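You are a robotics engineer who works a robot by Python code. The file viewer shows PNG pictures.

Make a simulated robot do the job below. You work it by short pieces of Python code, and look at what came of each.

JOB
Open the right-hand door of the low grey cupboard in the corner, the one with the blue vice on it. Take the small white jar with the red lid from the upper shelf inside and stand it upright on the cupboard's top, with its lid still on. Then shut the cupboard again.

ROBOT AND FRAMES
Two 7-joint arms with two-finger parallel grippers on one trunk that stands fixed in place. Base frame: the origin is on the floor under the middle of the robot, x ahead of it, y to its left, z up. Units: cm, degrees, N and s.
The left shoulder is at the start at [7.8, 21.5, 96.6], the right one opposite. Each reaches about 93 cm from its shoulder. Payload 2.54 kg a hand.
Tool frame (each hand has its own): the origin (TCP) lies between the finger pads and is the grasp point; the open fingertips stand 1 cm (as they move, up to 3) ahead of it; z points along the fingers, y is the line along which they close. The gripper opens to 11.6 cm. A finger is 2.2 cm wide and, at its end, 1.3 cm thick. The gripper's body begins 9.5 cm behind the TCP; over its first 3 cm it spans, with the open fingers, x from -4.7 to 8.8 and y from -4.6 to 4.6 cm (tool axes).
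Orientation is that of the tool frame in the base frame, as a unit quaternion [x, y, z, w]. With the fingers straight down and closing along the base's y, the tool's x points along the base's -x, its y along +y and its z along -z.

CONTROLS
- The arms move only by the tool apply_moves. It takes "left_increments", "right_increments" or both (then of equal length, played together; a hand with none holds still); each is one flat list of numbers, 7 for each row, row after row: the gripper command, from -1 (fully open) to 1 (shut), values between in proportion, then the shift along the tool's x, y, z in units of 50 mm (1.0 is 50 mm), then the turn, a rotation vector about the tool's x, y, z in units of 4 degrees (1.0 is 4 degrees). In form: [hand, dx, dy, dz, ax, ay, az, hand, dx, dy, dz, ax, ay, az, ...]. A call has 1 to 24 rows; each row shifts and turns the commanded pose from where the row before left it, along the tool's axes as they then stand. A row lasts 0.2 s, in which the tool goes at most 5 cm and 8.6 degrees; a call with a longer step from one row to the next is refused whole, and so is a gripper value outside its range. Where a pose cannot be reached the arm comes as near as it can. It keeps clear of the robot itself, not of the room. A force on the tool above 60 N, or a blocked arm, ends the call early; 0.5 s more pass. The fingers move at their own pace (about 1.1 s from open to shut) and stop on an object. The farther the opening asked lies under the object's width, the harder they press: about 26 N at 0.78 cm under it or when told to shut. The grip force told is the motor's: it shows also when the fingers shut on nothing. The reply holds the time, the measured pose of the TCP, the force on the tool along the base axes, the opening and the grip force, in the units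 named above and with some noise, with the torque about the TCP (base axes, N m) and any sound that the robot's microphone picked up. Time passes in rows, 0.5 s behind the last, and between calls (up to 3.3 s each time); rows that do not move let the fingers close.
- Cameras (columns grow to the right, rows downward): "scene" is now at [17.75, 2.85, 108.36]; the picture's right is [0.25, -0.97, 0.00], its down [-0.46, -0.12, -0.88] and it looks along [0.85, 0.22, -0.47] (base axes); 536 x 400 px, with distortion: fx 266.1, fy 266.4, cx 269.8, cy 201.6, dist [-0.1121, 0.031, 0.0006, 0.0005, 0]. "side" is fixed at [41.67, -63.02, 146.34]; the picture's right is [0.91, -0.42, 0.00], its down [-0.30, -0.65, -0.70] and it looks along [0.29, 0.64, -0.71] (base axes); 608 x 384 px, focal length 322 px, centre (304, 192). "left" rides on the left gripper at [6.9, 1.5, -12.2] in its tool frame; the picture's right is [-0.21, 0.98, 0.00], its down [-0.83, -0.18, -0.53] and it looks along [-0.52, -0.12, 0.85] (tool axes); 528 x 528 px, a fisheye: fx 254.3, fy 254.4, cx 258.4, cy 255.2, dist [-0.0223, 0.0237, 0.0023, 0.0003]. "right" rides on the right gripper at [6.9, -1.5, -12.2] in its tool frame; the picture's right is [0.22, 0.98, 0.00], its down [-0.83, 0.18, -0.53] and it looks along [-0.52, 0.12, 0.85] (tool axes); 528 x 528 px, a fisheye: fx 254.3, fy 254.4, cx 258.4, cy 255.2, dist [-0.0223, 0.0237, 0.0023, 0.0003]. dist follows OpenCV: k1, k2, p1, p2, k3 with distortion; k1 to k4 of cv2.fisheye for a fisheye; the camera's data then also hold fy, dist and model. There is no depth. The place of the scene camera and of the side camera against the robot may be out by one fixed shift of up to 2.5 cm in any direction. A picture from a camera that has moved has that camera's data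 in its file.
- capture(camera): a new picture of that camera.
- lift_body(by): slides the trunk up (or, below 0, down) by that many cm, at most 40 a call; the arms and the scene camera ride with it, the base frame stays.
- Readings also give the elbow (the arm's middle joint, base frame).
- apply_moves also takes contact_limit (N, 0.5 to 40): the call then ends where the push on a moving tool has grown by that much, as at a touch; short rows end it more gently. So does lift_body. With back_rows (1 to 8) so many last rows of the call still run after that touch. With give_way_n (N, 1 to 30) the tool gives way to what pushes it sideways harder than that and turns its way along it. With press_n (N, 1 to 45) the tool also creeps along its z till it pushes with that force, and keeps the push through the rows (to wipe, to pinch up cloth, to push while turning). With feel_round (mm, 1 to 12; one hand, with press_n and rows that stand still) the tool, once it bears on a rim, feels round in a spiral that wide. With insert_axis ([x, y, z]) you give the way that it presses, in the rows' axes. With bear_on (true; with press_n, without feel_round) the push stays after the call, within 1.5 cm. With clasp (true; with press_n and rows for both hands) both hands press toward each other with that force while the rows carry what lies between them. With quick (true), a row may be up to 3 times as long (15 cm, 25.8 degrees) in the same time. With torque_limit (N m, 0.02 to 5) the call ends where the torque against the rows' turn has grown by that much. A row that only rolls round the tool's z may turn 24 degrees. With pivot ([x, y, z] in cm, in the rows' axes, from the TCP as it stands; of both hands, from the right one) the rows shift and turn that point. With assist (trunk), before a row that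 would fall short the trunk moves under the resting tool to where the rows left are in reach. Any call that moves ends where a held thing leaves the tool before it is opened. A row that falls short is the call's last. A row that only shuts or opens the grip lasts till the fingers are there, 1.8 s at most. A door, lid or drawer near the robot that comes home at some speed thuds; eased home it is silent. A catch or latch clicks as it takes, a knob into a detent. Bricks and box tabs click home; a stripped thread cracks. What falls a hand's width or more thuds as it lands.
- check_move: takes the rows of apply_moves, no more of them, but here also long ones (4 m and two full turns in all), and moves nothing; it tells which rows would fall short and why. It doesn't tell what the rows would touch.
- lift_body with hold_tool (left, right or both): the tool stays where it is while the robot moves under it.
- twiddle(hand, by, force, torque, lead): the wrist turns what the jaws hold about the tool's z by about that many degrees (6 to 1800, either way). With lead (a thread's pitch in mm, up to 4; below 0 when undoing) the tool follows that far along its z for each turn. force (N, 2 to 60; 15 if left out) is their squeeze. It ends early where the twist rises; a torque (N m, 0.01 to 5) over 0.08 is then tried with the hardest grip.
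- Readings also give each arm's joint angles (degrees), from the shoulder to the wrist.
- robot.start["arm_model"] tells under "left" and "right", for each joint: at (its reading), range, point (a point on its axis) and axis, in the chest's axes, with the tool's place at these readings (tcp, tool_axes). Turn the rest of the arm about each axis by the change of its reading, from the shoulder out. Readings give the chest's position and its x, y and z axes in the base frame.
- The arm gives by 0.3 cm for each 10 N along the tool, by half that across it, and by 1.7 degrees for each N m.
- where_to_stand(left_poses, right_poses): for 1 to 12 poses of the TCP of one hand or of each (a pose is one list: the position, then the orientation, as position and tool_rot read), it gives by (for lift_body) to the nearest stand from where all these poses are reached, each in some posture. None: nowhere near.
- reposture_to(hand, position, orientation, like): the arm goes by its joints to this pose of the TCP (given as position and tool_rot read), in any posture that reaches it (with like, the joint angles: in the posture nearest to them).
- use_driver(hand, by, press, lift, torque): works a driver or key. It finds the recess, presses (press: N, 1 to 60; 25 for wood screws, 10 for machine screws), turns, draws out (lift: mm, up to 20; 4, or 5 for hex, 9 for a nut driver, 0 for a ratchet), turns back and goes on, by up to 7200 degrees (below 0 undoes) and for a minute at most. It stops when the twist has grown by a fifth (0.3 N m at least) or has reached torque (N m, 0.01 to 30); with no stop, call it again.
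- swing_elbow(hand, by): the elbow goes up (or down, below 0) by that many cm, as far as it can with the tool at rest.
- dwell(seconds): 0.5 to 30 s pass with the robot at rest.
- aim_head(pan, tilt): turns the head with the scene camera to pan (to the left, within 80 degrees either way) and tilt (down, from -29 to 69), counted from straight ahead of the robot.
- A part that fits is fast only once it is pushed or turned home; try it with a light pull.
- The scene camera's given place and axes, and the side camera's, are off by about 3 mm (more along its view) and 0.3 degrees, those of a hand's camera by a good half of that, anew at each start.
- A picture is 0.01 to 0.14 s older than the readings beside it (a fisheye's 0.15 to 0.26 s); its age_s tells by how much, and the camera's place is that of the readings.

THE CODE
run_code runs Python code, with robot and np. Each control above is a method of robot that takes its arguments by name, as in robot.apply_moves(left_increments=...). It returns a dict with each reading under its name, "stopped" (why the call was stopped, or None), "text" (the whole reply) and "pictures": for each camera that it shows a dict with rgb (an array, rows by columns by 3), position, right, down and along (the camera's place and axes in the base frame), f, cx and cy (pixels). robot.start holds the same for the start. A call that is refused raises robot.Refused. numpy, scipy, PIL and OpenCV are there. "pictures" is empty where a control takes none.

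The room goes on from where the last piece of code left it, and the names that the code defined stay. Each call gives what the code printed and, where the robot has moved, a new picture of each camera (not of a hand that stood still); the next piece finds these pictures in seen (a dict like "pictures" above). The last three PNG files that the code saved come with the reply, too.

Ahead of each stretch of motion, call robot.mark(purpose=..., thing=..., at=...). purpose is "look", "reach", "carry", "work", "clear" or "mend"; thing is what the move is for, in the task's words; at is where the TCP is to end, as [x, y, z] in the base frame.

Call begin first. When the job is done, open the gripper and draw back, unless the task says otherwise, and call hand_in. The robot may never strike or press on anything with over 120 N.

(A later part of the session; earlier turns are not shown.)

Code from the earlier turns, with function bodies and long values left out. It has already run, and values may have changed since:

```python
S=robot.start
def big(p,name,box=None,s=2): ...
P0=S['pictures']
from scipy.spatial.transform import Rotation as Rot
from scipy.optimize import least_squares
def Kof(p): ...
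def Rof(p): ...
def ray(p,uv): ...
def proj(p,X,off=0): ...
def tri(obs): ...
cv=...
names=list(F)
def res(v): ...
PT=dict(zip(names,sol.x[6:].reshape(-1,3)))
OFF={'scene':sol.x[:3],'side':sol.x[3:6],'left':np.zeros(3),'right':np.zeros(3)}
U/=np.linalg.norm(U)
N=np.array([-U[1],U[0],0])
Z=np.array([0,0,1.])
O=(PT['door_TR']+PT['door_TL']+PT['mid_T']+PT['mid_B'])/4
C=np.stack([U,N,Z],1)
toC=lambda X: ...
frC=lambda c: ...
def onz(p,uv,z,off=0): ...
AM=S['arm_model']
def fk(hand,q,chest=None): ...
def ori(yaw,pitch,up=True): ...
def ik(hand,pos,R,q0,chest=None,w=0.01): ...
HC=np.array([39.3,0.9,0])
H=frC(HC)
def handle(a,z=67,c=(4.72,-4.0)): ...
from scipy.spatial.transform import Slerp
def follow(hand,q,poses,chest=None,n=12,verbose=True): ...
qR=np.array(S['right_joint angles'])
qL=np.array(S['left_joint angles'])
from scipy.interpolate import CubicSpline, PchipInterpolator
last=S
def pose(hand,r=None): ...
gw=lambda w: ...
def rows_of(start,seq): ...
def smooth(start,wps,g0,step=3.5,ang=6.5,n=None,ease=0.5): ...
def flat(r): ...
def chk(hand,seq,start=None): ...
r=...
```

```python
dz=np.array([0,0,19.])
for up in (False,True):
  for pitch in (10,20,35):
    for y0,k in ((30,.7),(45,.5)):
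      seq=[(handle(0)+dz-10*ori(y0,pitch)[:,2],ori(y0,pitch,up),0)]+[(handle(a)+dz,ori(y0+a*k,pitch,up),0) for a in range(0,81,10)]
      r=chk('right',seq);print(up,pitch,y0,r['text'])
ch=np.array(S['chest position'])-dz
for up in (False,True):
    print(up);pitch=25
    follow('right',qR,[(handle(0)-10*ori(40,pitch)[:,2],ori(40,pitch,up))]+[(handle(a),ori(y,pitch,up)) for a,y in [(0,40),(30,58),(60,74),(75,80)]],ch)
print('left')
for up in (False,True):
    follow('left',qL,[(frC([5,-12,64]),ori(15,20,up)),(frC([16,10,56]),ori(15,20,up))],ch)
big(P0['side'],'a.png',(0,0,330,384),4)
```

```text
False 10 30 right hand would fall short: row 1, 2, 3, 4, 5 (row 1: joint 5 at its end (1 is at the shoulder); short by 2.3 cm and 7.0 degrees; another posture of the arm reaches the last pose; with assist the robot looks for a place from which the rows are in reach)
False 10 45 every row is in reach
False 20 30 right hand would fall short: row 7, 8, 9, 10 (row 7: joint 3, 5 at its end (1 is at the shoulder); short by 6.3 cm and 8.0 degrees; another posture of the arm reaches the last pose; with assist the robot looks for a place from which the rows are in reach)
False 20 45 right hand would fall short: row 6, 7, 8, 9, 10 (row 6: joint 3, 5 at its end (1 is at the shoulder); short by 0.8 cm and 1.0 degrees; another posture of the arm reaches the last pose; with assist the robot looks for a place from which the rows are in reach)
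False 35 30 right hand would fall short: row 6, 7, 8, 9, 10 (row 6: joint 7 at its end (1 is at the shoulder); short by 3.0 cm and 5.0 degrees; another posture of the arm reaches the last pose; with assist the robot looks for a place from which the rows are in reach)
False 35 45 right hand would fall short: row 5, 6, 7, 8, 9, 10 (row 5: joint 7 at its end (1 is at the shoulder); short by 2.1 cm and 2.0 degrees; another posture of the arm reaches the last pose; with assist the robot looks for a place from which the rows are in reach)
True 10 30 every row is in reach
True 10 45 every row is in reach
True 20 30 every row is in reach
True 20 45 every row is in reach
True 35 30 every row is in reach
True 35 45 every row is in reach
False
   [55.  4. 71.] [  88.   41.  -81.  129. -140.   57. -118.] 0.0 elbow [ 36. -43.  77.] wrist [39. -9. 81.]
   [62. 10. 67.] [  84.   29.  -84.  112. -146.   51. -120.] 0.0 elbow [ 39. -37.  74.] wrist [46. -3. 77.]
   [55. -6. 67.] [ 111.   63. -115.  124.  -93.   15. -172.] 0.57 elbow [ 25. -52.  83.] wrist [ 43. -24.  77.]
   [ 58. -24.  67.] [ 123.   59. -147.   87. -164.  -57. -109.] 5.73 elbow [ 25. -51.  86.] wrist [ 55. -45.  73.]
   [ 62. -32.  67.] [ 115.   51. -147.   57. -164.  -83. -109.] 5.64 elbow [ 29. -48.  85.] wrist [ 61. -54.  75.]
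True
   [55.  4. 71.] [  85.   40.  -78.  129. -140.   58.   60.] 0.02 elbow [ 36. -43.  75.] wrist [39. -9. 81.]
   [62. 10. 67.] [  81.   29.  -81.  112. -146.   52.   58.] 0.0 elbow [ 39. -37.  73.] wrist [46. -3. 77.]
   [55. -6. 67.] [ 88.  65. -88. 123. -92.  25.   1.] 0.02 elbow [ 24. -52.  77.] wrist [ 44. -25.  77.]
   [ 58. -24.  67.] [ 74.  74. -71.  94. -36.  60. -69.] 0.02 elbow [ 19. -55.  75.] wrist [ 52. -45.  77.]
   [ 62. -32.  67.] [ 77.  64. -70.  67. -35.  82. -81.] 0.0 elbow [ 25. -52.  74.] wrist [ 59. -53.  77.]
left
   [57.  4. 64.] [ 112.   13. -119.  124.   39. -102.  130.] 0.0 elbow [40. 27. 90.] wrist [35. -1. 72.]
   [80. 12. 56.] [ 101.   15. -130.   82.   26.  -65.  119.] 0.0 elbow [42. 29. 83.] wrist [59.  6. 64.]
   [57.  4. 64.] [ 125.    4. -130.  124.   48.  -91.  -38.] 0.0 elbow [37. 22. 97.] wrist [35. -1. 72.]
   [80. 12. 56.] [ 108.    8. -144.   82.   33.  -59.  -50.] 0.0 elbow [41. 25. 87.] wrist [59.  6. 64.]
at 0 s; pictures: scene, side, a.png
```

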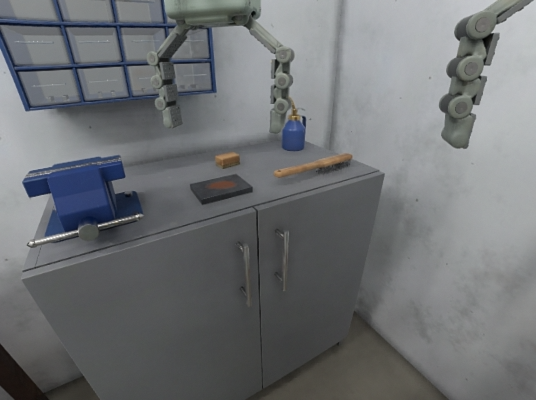

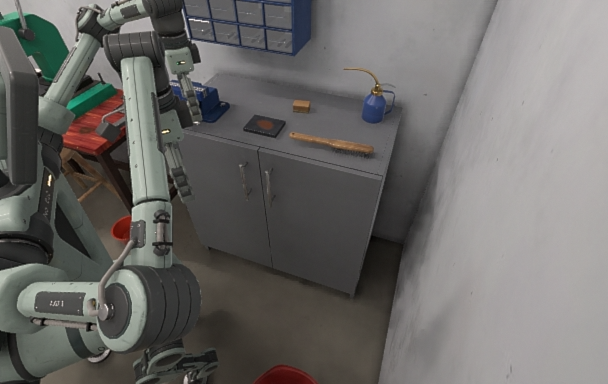

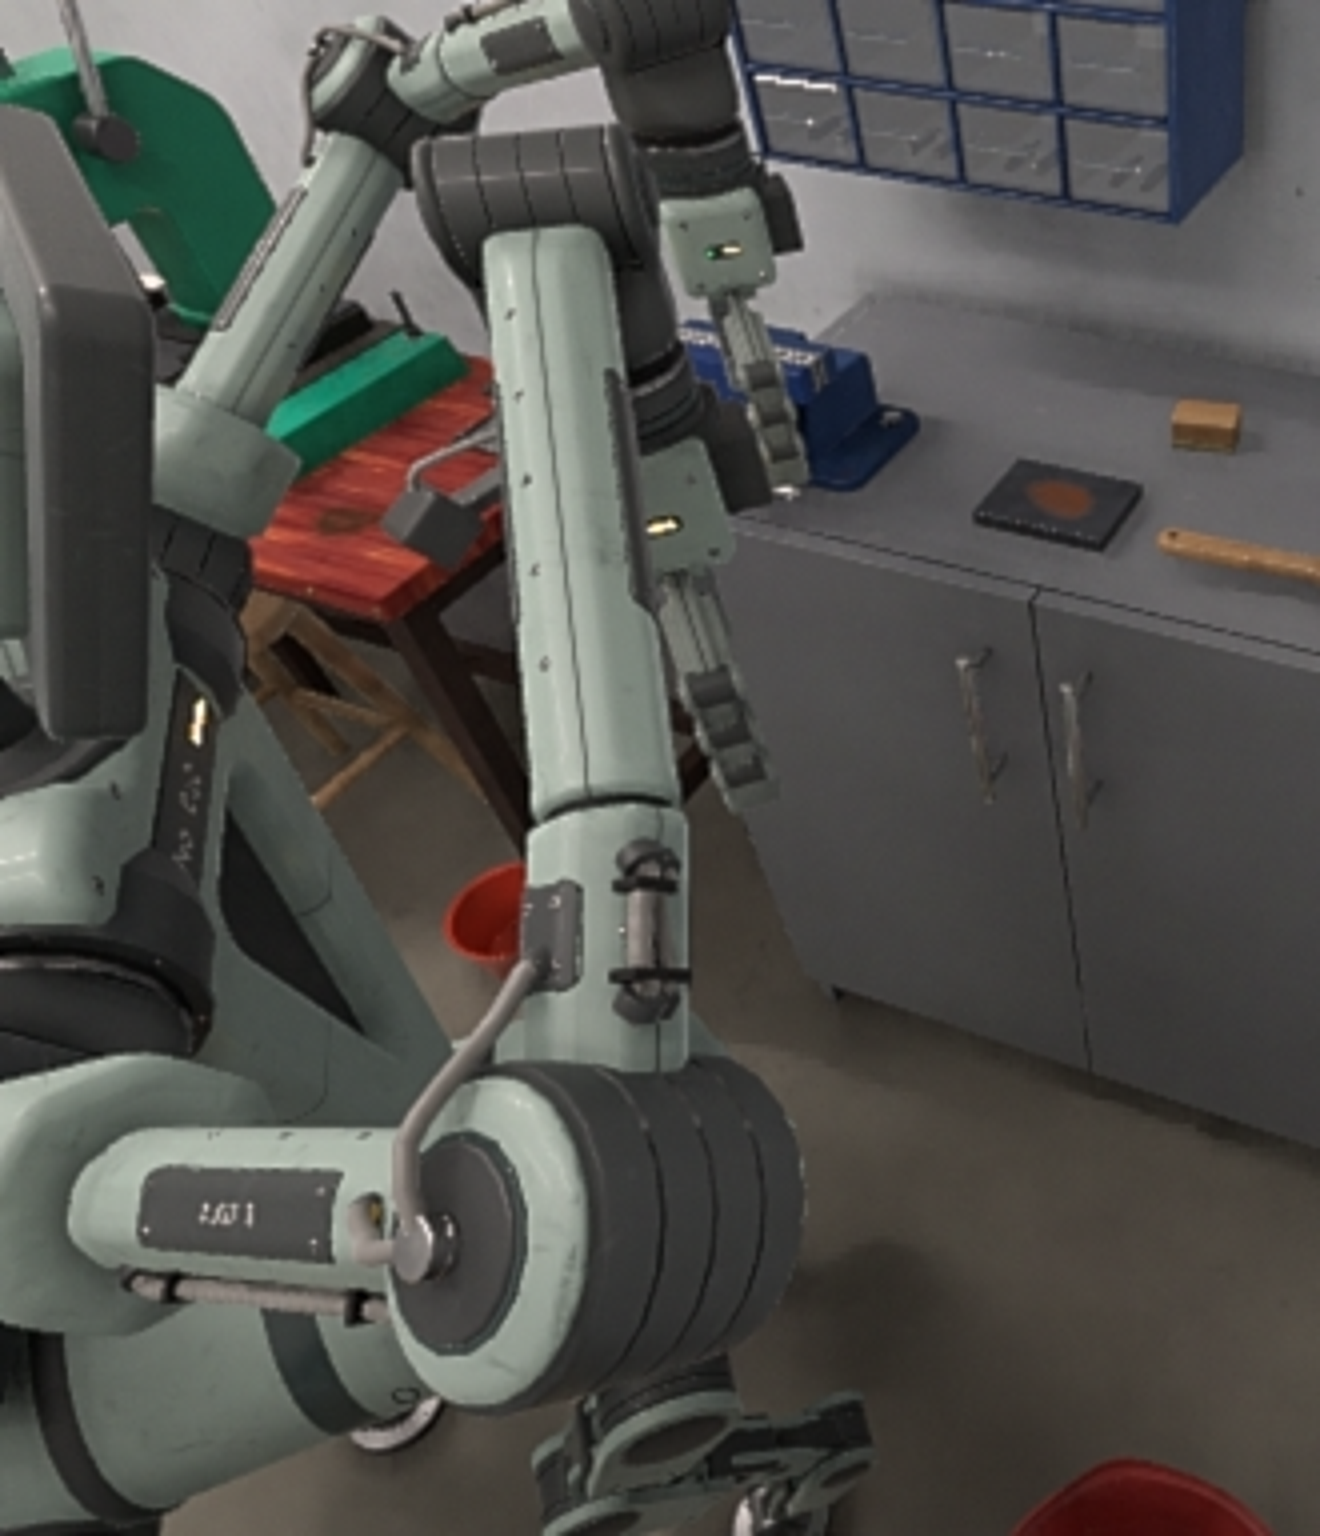

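```python
for z in (70,80,90): print(z,onz(P0['side'],(99,148),z,OFF['side']),onz(P0['side'],(124,130),z,OFF['side']))
print(tri([(P0['side'],(98,155),OFF['side']),(P0['right'],(525,150))]))
# vice jaw corners
for a,b in [((371,489),(1205,722)),((376,533),(1137,655))]:
    X,e=tri([(P0['scene'],cv['scene'](*a),OFF['scene']),(P0['left'],cv['left'](*b))]);print(X,toC(X),e)
print(toC(np.array(S['left_elbow'])-dz),toC(fk('left',qL,ch)[2][5]))
big(P0['left'],'a.png',(300,0,528,200),5);big(P0['right'],'b.png',(380,40,528,280),5)
```

```text
70 [12.05 54.09 70.  ] [21.15 62.53 70.  ]
80 [16.02 38.1  80.  ] [23.89 45.38 80.  ]
90 [19.99 22.1  90.  ] [26.62 28.24 90.  ]
(array([ -2.71, 108.6 ,  31.49]), [1.03, 1.03])
[52.28 37.84 91.64] [-21.75   8.49  91.64] [0.15, 0.15]
[50.79 36.58 89.56] [-21.92   6.55  89.56] [0.0, 0.0]
[-41.57  -4.05  94.22] [-10.41 -12.03 105.26]
at 0 s; pictures: a.png, b.png
```

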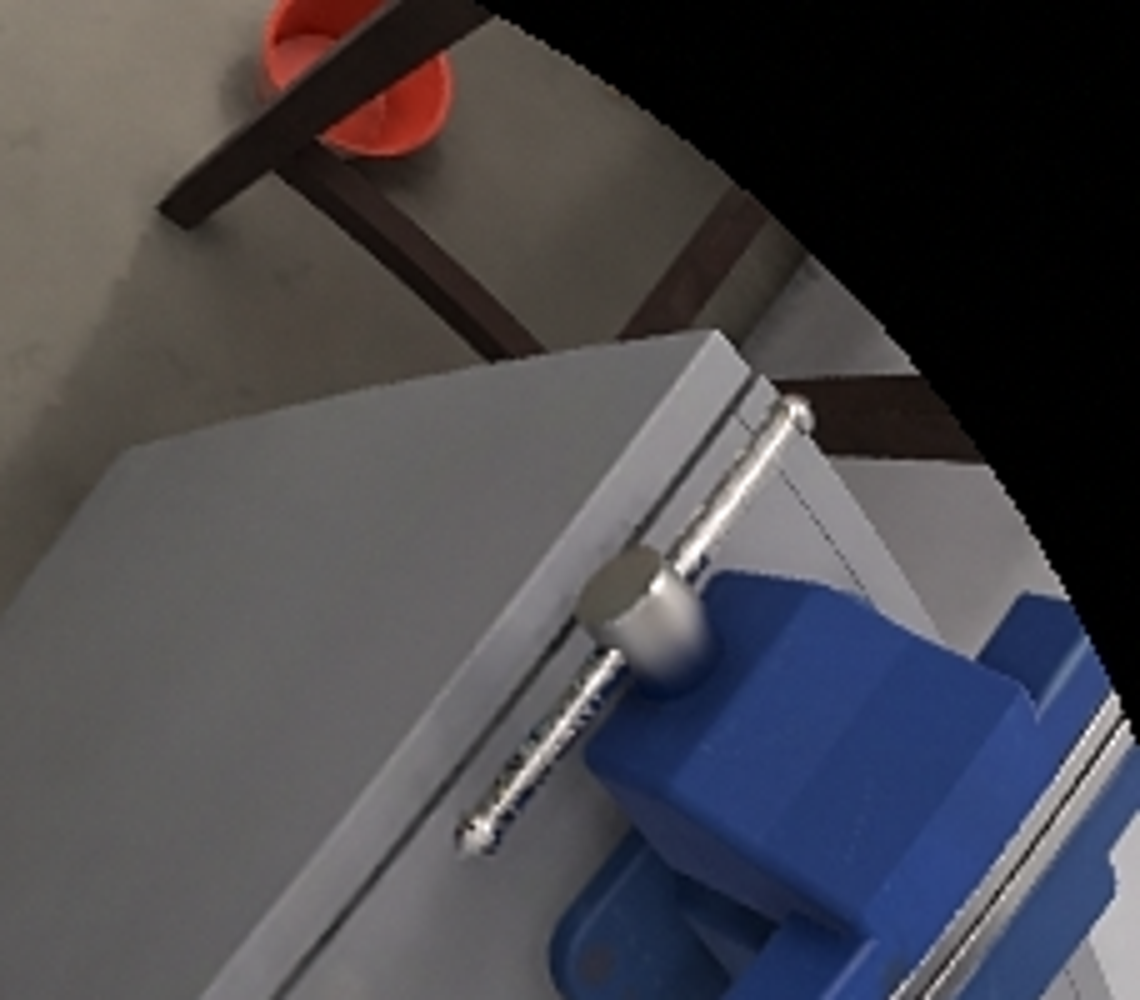

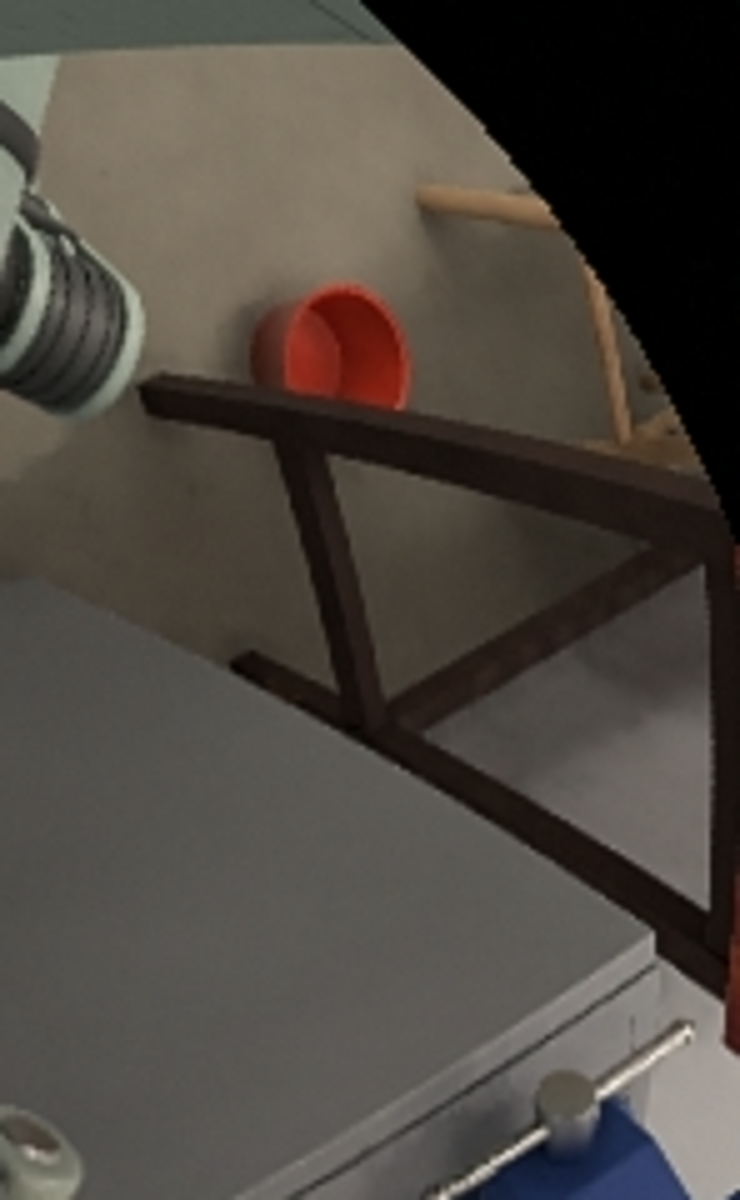

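```python
X,e=tri([(P0['left'],(335,43)),(P0['right'],(409,119.6))]);print('foot',X,e)
T,e=tri([(P0['side'],(97,155),OFF['side']),(P0['right'],(527,146))]);print(T,e)
d=ray(P0['side'],(99,147));c=P0['side']['position']+OFF['side'];top=c+d*(X[1]-3-c[1])/d[1];print('corner',top)
def show(r,h='right'):
    global last; last=r
    print('stopped',r['stopped'],'t',r['t'])
    for k in r:
        if k.startswith(h) or k in('chest position',) or k not in S: print(' ',k,r[k])
if top[2]<78:
    robot.mark(purpose='reach',thing='handle of the right-hand door',at=flat(handle(0)))
    r=robot.lift_body(by=-19);last=r;print(r['text'])
```

```text
foot [11.81 55.59  0.23] [0.09, 0.09]
[ -2.29 102.26  35.92] [0.22, 0.22]
corner [12.59 52.59 71.34]
t: 3.0
left_position: [45.61, 15.18, 81.96]
left_tool_rot: [-0.001, 1.0, 0.0, 0.001]
left_force: [-0.2, 0.2, -1.0]
left_moment: [0.01, 0.02, 0.05]
left_gripper_width: 11.61
left_grasp_force: 0.0
left_joint angles: [127.8, 41.6, -92.0, 100.1, 122.8, -107.0, 63.2]
left_elbow: [29.7, 43.19, 94.31]
right_position: [38.75, -12.52, 83.61]
right_tool_rot: [0.0, 1.0, -0.001, 0.001]
right_force: [0.1, -0.3, -1.1]
right_moment: [0.02, 0.01, 0.01]
right_gripper_width: 11.62
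right_grasp_force: 0.0
right_joint angles: [118.2, 39.4, -71.0, 108.3, -54.4, 115.3, -99.1]
right_elbow: [31.94, -42.25, 91.63]
trunk travel left (down, up): [-1.3, 27.6]
chest position: [4.81, 0.1, 77.68]
chest axes: [[1.0, 0.0, -0.0001], [0.0, 1.0, 0.0], [0.0001, 0.0, 1.0]]
head pan, tilt: [14.6, 28.2]
at 3 s; pictures: scene, right, left, side
```

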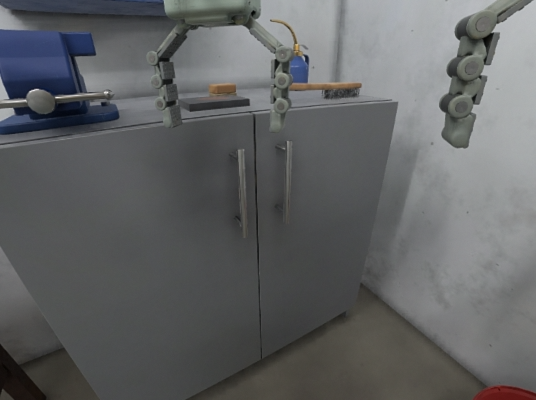

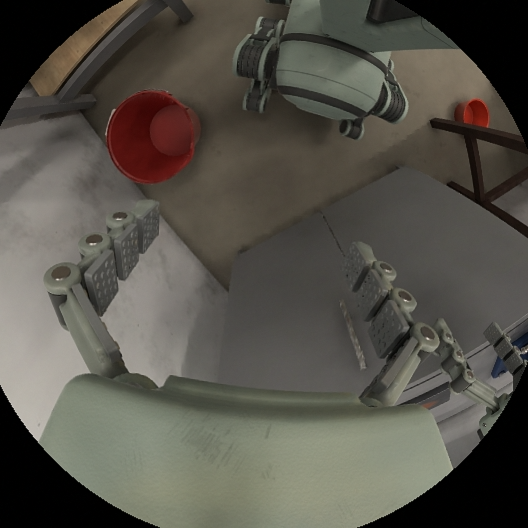

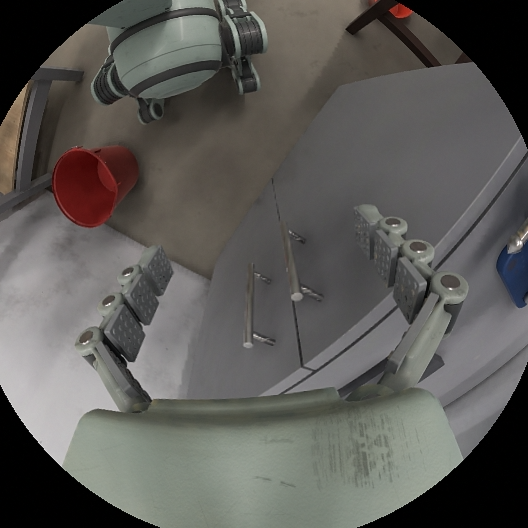

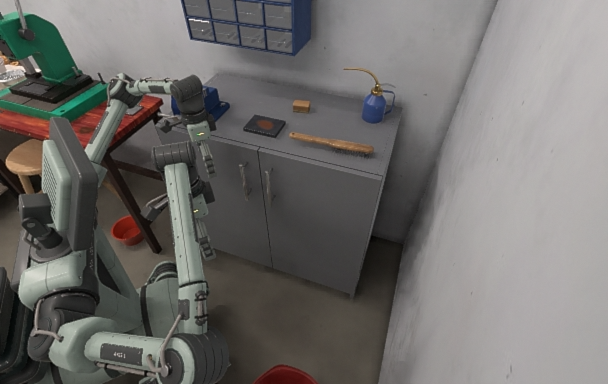

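```python
P1=dict(seen)
for c in P1: print(c,proj(P1[c],[PT['hR_top'],PT['hR_bot']],OFF[c]).round(1).tolist())
Rg=ori(40,15);pre=handle(0,66.8)-7*Rg[:,2]
st=pose('right')
mid=Slerp([0,1],Rot.from_matrix([st[1],Rg]))(0.65).as_matrix()
seq=smooth(st,[(np.array([50,-5,73.]),mid,gw(6)),(pre,Rg,gw(5))],-1,n=24,ease=.6)
rw=rows_of(st,seq);print(np.linalg.norm(rw[:,1:4],axis=1).max()*5,np.linalg.norm(rw[:,4:],axis=1).max()*4)
LF=np.array([[45.6,8.3,z] for z in np.arange(81,105)])
for p,R,g in seq[::2]:
    pts=[p+R@np.array(v) for v in [(7.5,-1.5,-13),(0,0,-12),(0,0,-23.5),(0,5,0),(0,-5,0)]]
    print(p,[round(float(np.linalg.norm(LF-x,axis=1).min()),1) for x in pts])
print(chk('right',seq)['text'])
print(chk('right',seq[3::4]+[(handle(a),ori(40+a*.55,15),0) for a in range(0,81,8)])['text'])
```

```text
scene [[288.9, 140.5], [285.7, 222.6]]
right [[363.6, 368.7], [341.5, 300.4]]
left [[246.7, 344.5], [250.2, 263.8]]
side [[266.4, 171.3], [269.8, 206.7]]
1.7595743472000456 8.036512945515668
[ 39.06 -12.51  83.24] [26.4, 22.1, 22.6, 17.0, 26.7]
[ 39.96 -12.38  82.21] [26.0, 22.7, 24.0, 16.5, 26.4]
[ 41.19 -11.97  80.87] [25.3, 23.4, 26.1, 15.9, 25.6]
[ 42.69 -11.19  79.33] [24.4, 24.1, 28.4, 15.4, 24.4]
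[ 44.41 -10.    77.68] [23.3, 24.5, 30.5, 15.2, 22.6]
[46.29 -8.46 76.  ] [21.9, 24.5, 31.9, 15.6, 20.5]
[48.24 -6.68 74.37] [20.3, 23.8, 32.2, 16.4, 18.2]
[50.19 -4.81 72.86] [18.7, 22.5, 31.5, 17.5, 16.2]
[52.08 -2.43 71.51] [16.4, 20.6, 29.3, 18.3, 14.5]
[53.83  0.38 70.38] [13.7, 18.1, 26.0, 18.8, 13.5]
[55.33  3.05 69.48] [11.1, 15.8, 22.7, 19.3, 13.6]
[56.47  5.15 68.83] [9.2, 14.2, 20.1, 19.8, 14.4]
every row is in reach
every row is in reach
at 3 s; pictures: scene, side
```

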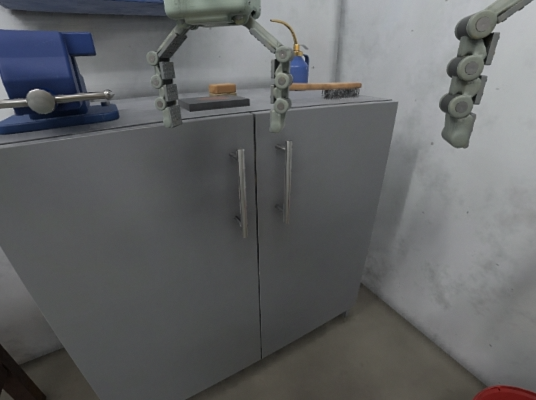

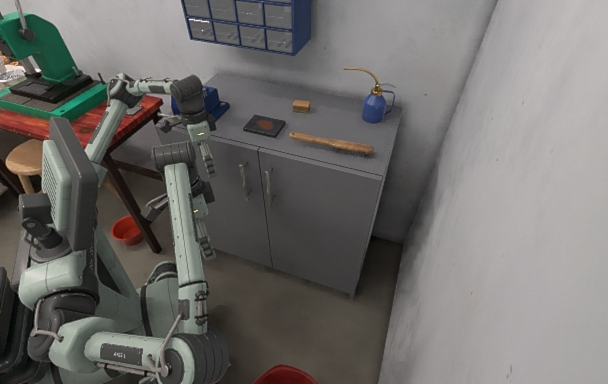

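```python
def go(hand,seq,start=None,**kw):
    global last
    rw=rows_of(start or pose(hand),seq)
    r=robot.apply_moves(**{hand+'_increments':flat(rw)},**kw);last=r
    other='left' if hand=='right' else 'right'
    print('\n'.join(l for l in r['text'].split('\n') if not l.startswith((other,'chest axes','head','trunk'))))
    p,R=pose(hand);print('err',p-seq[-1][0],round(np.degrees(Rot.from_matrix(R.T@seq[-1][1]).magnitude()),1))
    return r
Rg=ori(43,12);pre=handle(0,66.8)-7*Rg[:,2]
mid=Slerp([0,1],Rot.from_matrix([st[1],Rg]))(0.65).as_matrix()
seq=smooth(st,[(np.array([50.5,-3,73.]),mid,gw(6)),(pre,Rg,gw(4.5))],-1,n=24,ease=.6)
t=chk('right',seq[3::4]+[(handle(a),ori(43+a*.55,12),0) for a in range(0,81,8)])['text'];print(t)
if 'every' in t:
    robot.mark(purpose='reach',thing='handle of the right-hand door',at=flat(handle(0)))
    r=go('right',seq)
```

```text
every row is in reach
t: 8.2
right_position: [56.85, 5.46, 68.4]
right_tool_rot: [0.724, 0.283, 0.584, -0.233]
right_force: [0.8, 0.3, -0.3]
right_moment: [-0.01, -0.01, -0.05]
right_gripper_width: 4.53
right_grasp_force: 0.1
right_joint angles: [67.6, 41.2, -74.1, 126.8, -164.0, 44.8, 61.9]
right_elbow: [33.54, -42.93, 67.31]
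right joints allow a turn about the tool's z of: [180.0, -230.0]
chest position: [4.77, -0.07, 77.66]
err [-0.19 -0.11  0.14] 0.4
at 8 s; pictures: scene, right, side
```

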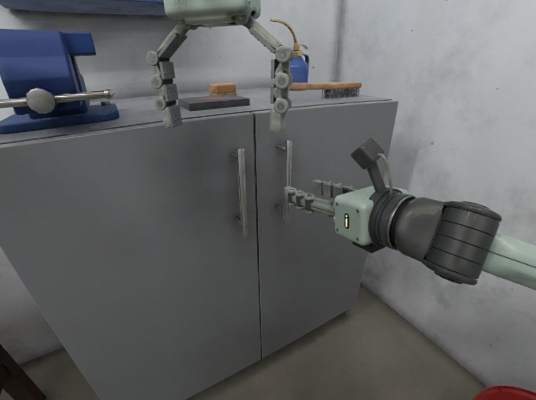

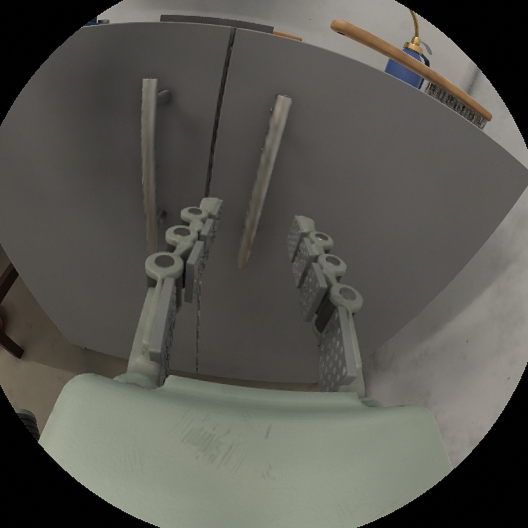

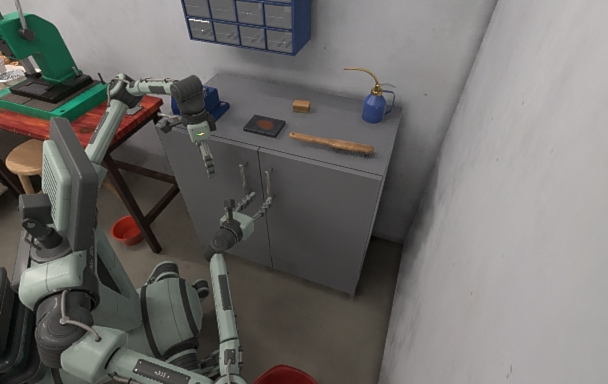

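```python
P2=dict(seen)
print(proj(P2['right'],[PT['hR_top'],PT['hR_bot'],PT['hL_top']]))
PL=robot.capture(camera='left')['pictures']['left']
big(P2['right'],'a.png',(130,70,380,320),5);big(P2['scene'],'b.png',(260,120,420,260),8);big(PL,'c.png',(150,220,350,400),6)
p,R=pose('right')
for z in (0,1,2,3): print(z,proj(P2['right'],[p+R@[1.1,-2.3,z],p+R@[1.1,2.3,z]]).round(1).tolist(),proj(P2['scene'],[p+R@[0,-2.9,z],p+R@[0,2.9,z]],OFF['scene']).round(1).tolist())
```

```text
[[288.51 100.09]
 [242.42 270.72]
 [152.15  82.63]]
0 [[221.9, 224.6], [305.1, 241.1]] [[295.2, 196.7], [323.8, 189.5]]
1 [[224.2, 217.1], [302.4, 232.8]] [[291.8, 195.5], [320.1, 188.4]]
2 [[226.2, 210.4], [300.0, 225.4]] [[288.6, 194.2], [316.6, 187.4]]
3 [[228.0, 204.4], [297.8, 218.8]] [[285.4, 193.1], [313.1, 186.4]]
at 8 s; pictures: a.png, b.png, c.png
```

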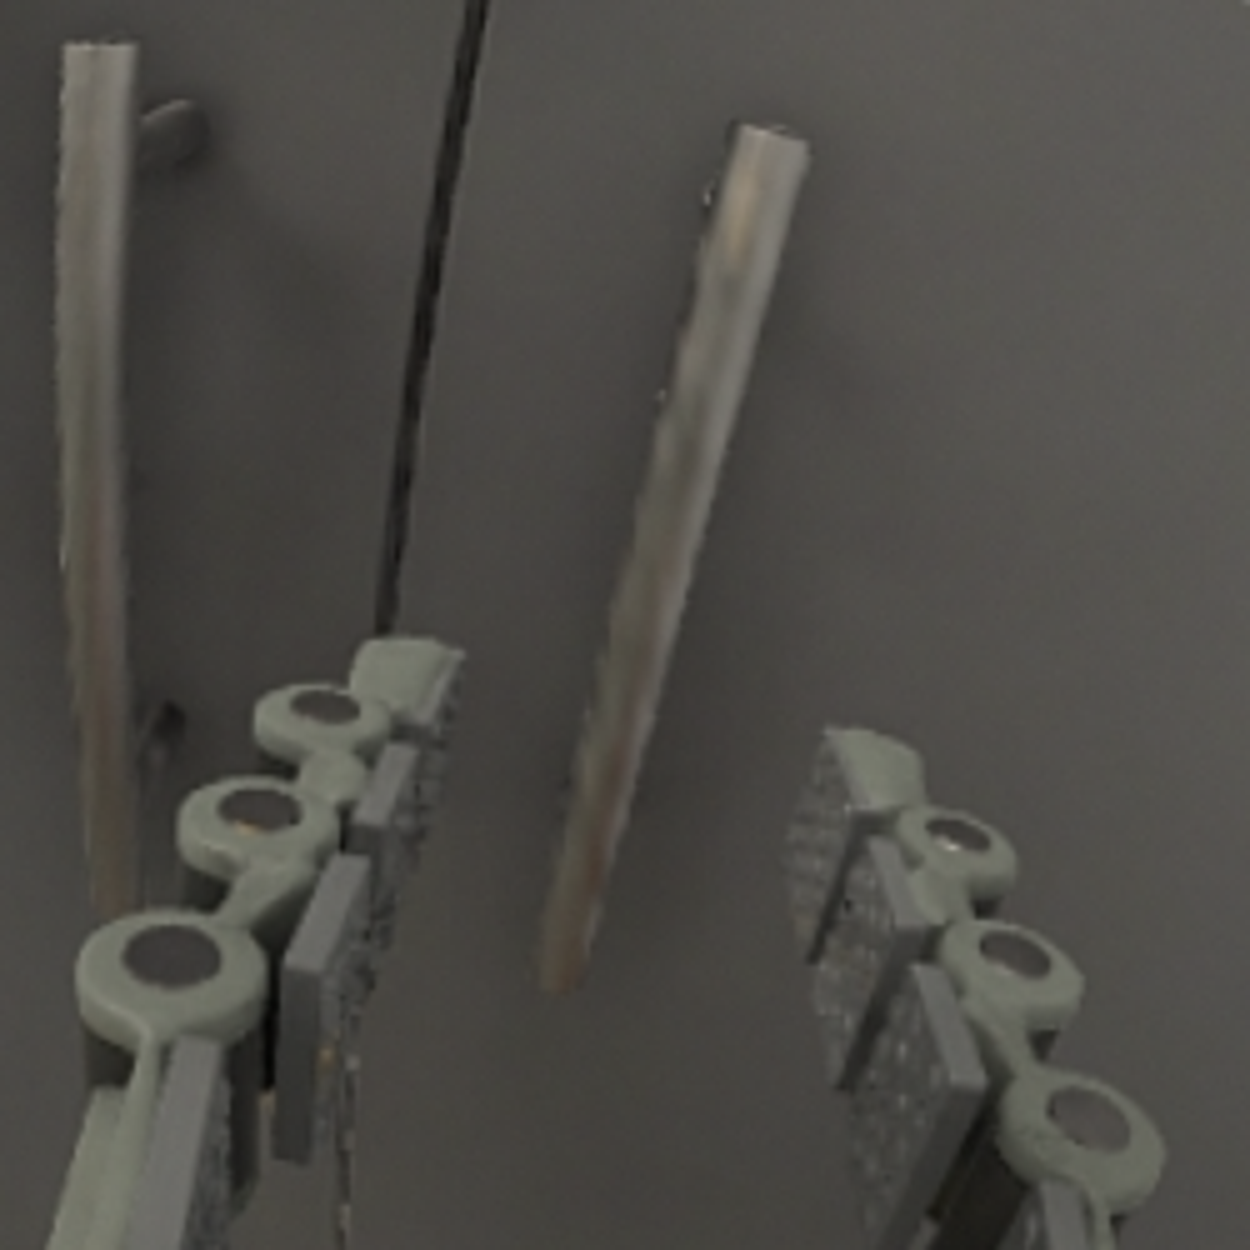

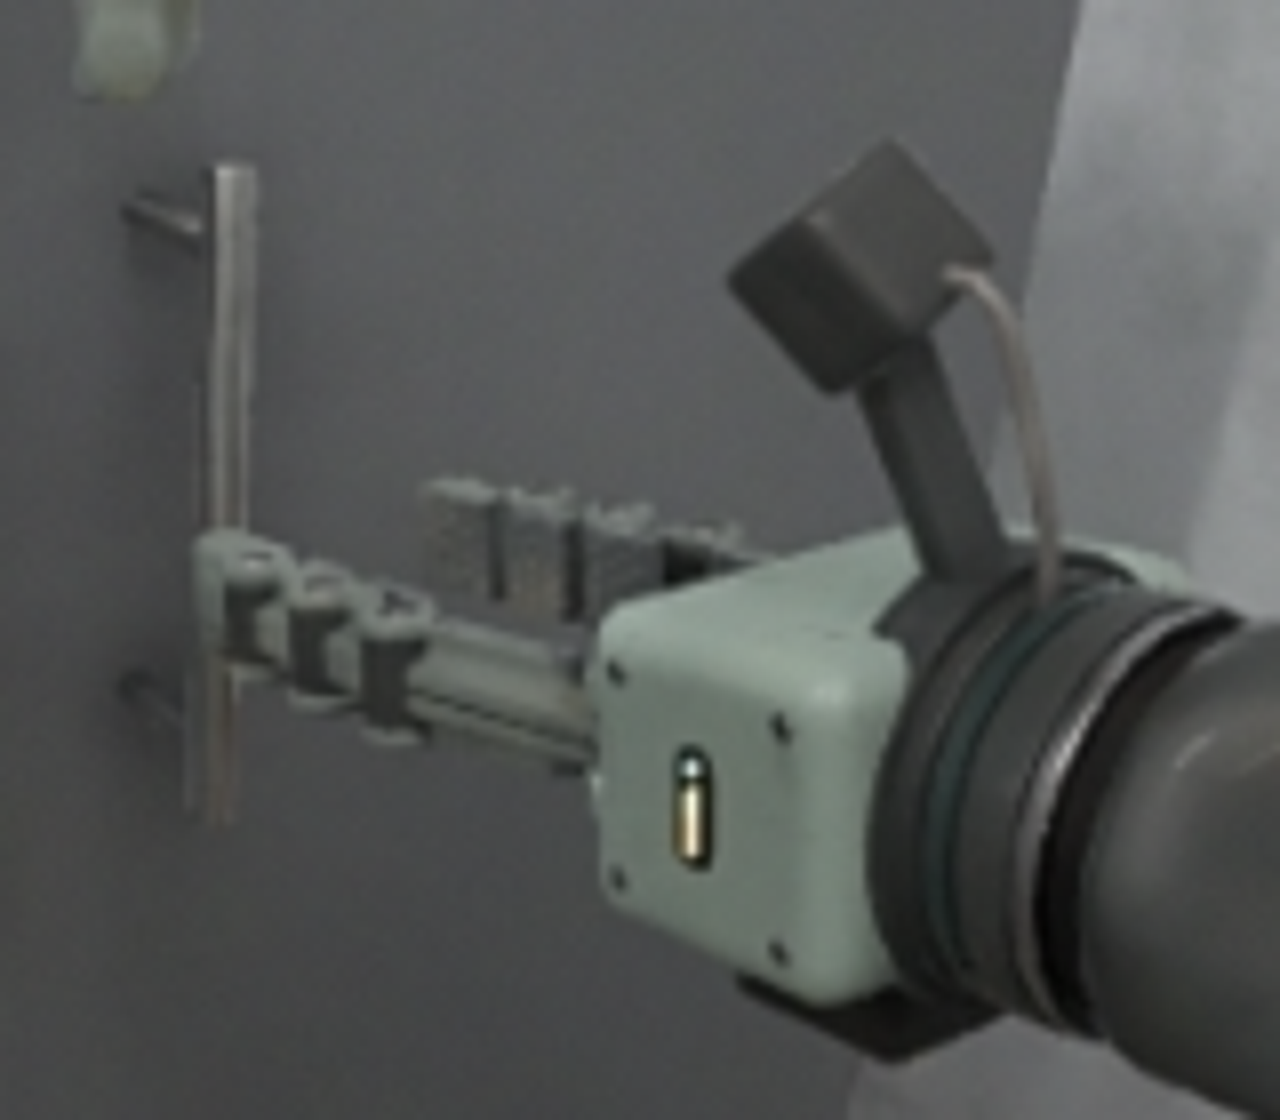

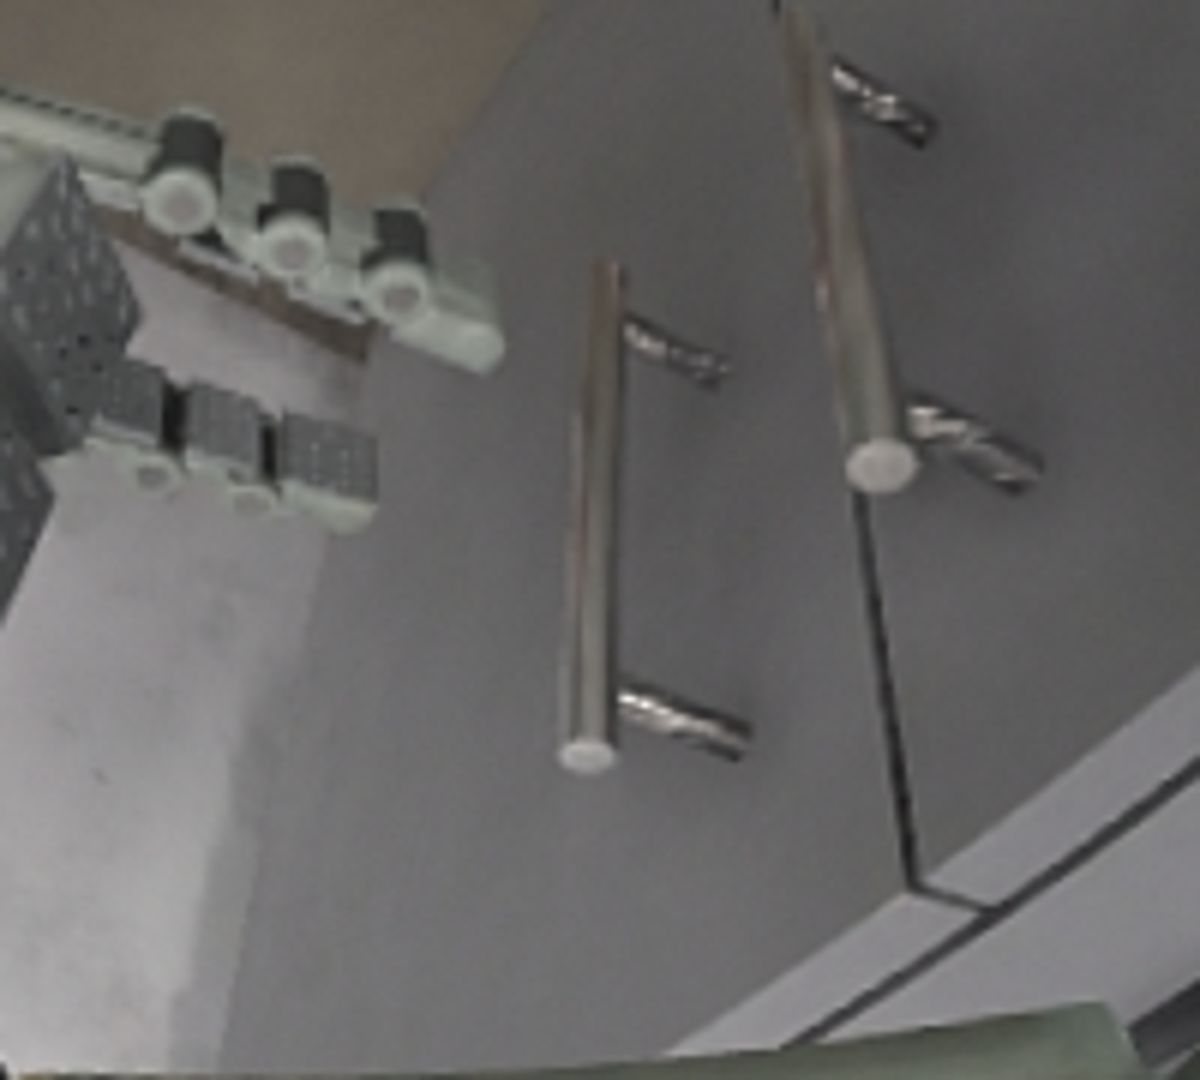

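```python
def hp(a,yaw,back=1.3,pitch=12):
    R=ori(yaw,pitch);return handle(a,66.8)-back*R[:,2],R
p1,R1=hp(0,44)
seq=smooth(pose('right'),[(p1,R1,gw(3.5))],gw(4.5),n=5,ease=.7)+[(p1,R1,1)]
robot.mark(purpose='reach',thing='handle of the right-hand door',at=flat(p1))
r=go('right',seq)
PL=robot.capture(camera='left')['pictures']['left'];big(PL,'c.png',(150,220,350,400),5)
```

```text
t: 10.3
right_position: [61.31, 9.45, 66.89]
right_tool_rot: [0.719, 0.291, 0.586, -0.235]
right_force: [-0.9, 1.5, -0.1]
right_moment: [-0.01, 0.07, 0.03]
right_gripper_width: 1.16
right_grasp_force: 25.9
right_joint angles: [66.4, 32.8, -73.7, 115.3, -164.0, 40.7, 57.4]
right_elbow: [36.08, -38.79, 65.96]
right joints allow a turn about the tool's z of: [160.0, -230.0]
chest position: [4.91, 0.03, 77.65]
err [ 0.17  0.09 -0.18] 0.3
at 10 s; pictures: scene, right, side, c.png
```

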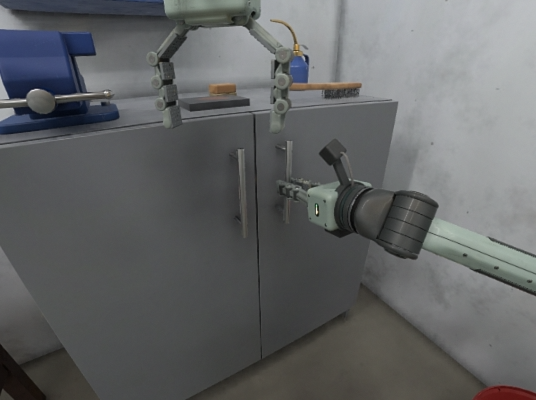

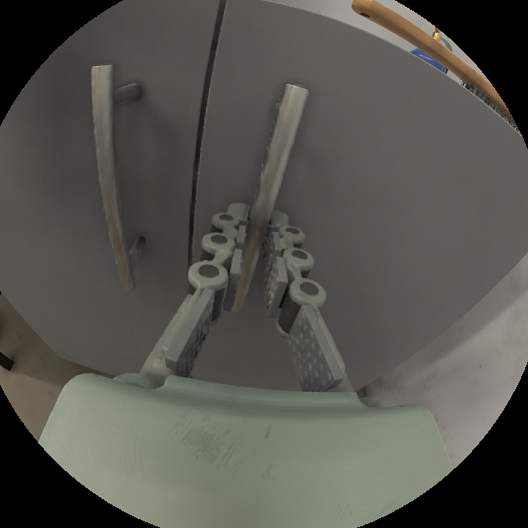

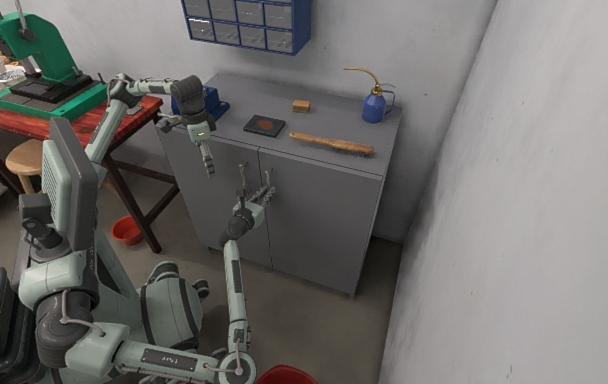

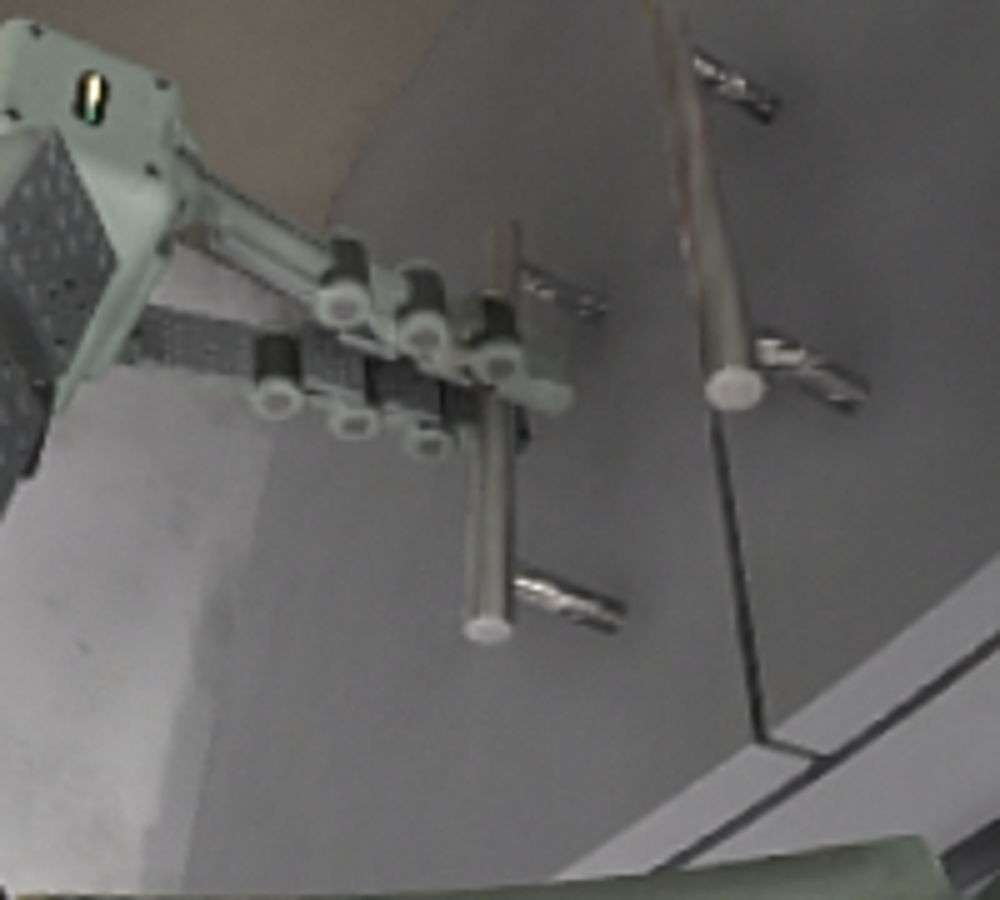

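```python
yawof=lambda a:44+a*.57
s=np.linspace(0,1,15)[1:];A=36*(.3*s+.7*(3*s**2-2*s**3))
seq=[(*hp(a,yawof(a)),1) for a in A]
t=chk('right',seq,start=hp(0,44))['text'];print(t)
if 'every' in t:
    robot.mark(purpose='work',thing='right-hand door of the cupboard',at=flat(hp(72,yawof(72))[0]))
    r=go('right',seq,start=hp(0,44),give_way_n=10)
```

```text
every row is in reach
t: 13.5
right_position: [53.86, -11.07, 67.06]
right_tool_rot: [0.663, 0.409, 0.534, -0.328]
right_force: [-11.3, 1.5, 0.6]
right_moment: [0.02, 0.23, 0.37]
right_gripper_width: 1.16
right_grasp_force: 25.4
right_joint angles: [130.4, 64.1, -148.6, 120.8, -136.1, -20.7, 44.9]
right_elbow: [21.22, -52.23, 86.55]
right joints allow a turn about the tool's z of: [130.0, -240.0]
chest position: [4.88, 0.03, 77.65]
err [-0.55  0.22 -0.01] 1.3
at 13 s; pictures: scene, right, side
```

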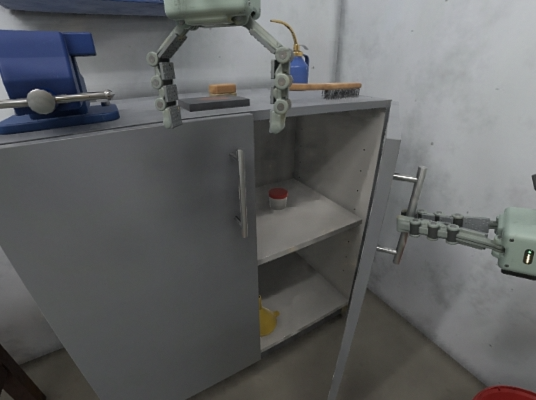

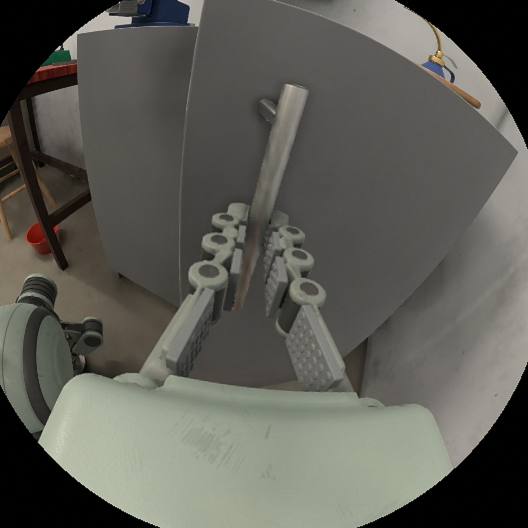

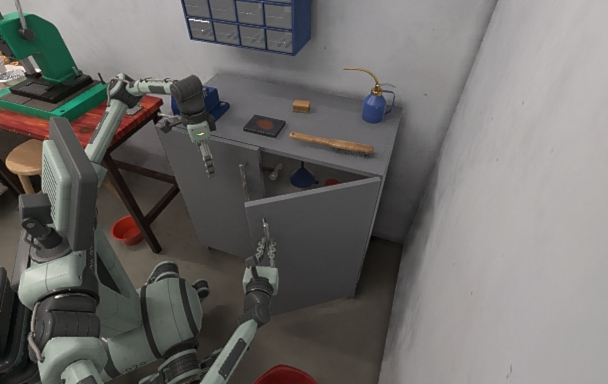

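```python
P3=dict(seen);P3['left']=robot.capture(camera='left')['pictures']['left']
big(P3['scene'],'a.png',(240,90,440,290),6);big(P3['side'],'b.png',(235,135,395,245),8);big(P3['left'],'c.png',(130,180,370,420),5)
p,R=pose('right');bar=p+1.3*R[:,2]+np.array([-.17,0,0]);bar0=np.array([61.31,9.45,66.89])+1.3*ori(44,12)[:,2]
for hc in [(39.3,.9),(39.6,0),(39.6,-.5),(38.8,0),(38.8,-.5)]:
    h=frC([*hc,0]);print(hc,np.linalg.norm((bar-h)[:2]),np.linalg.norm((bar0-h)[:2]))
```

```text
(39.3, 0.9) 35.627048529178964 34.84248666541582
(39.6, 0) 35.23177187581648 35.03040119983248
(39.6, -0.5) 34.896838172313885 34.97950973039332
(38.8, 0) 34.64481915300477 34.235265009629394
(38.8, -0.5) 34.304155128198346 34.1831897727086
at 13 s; pictures: a.png, b.png, c.png
```

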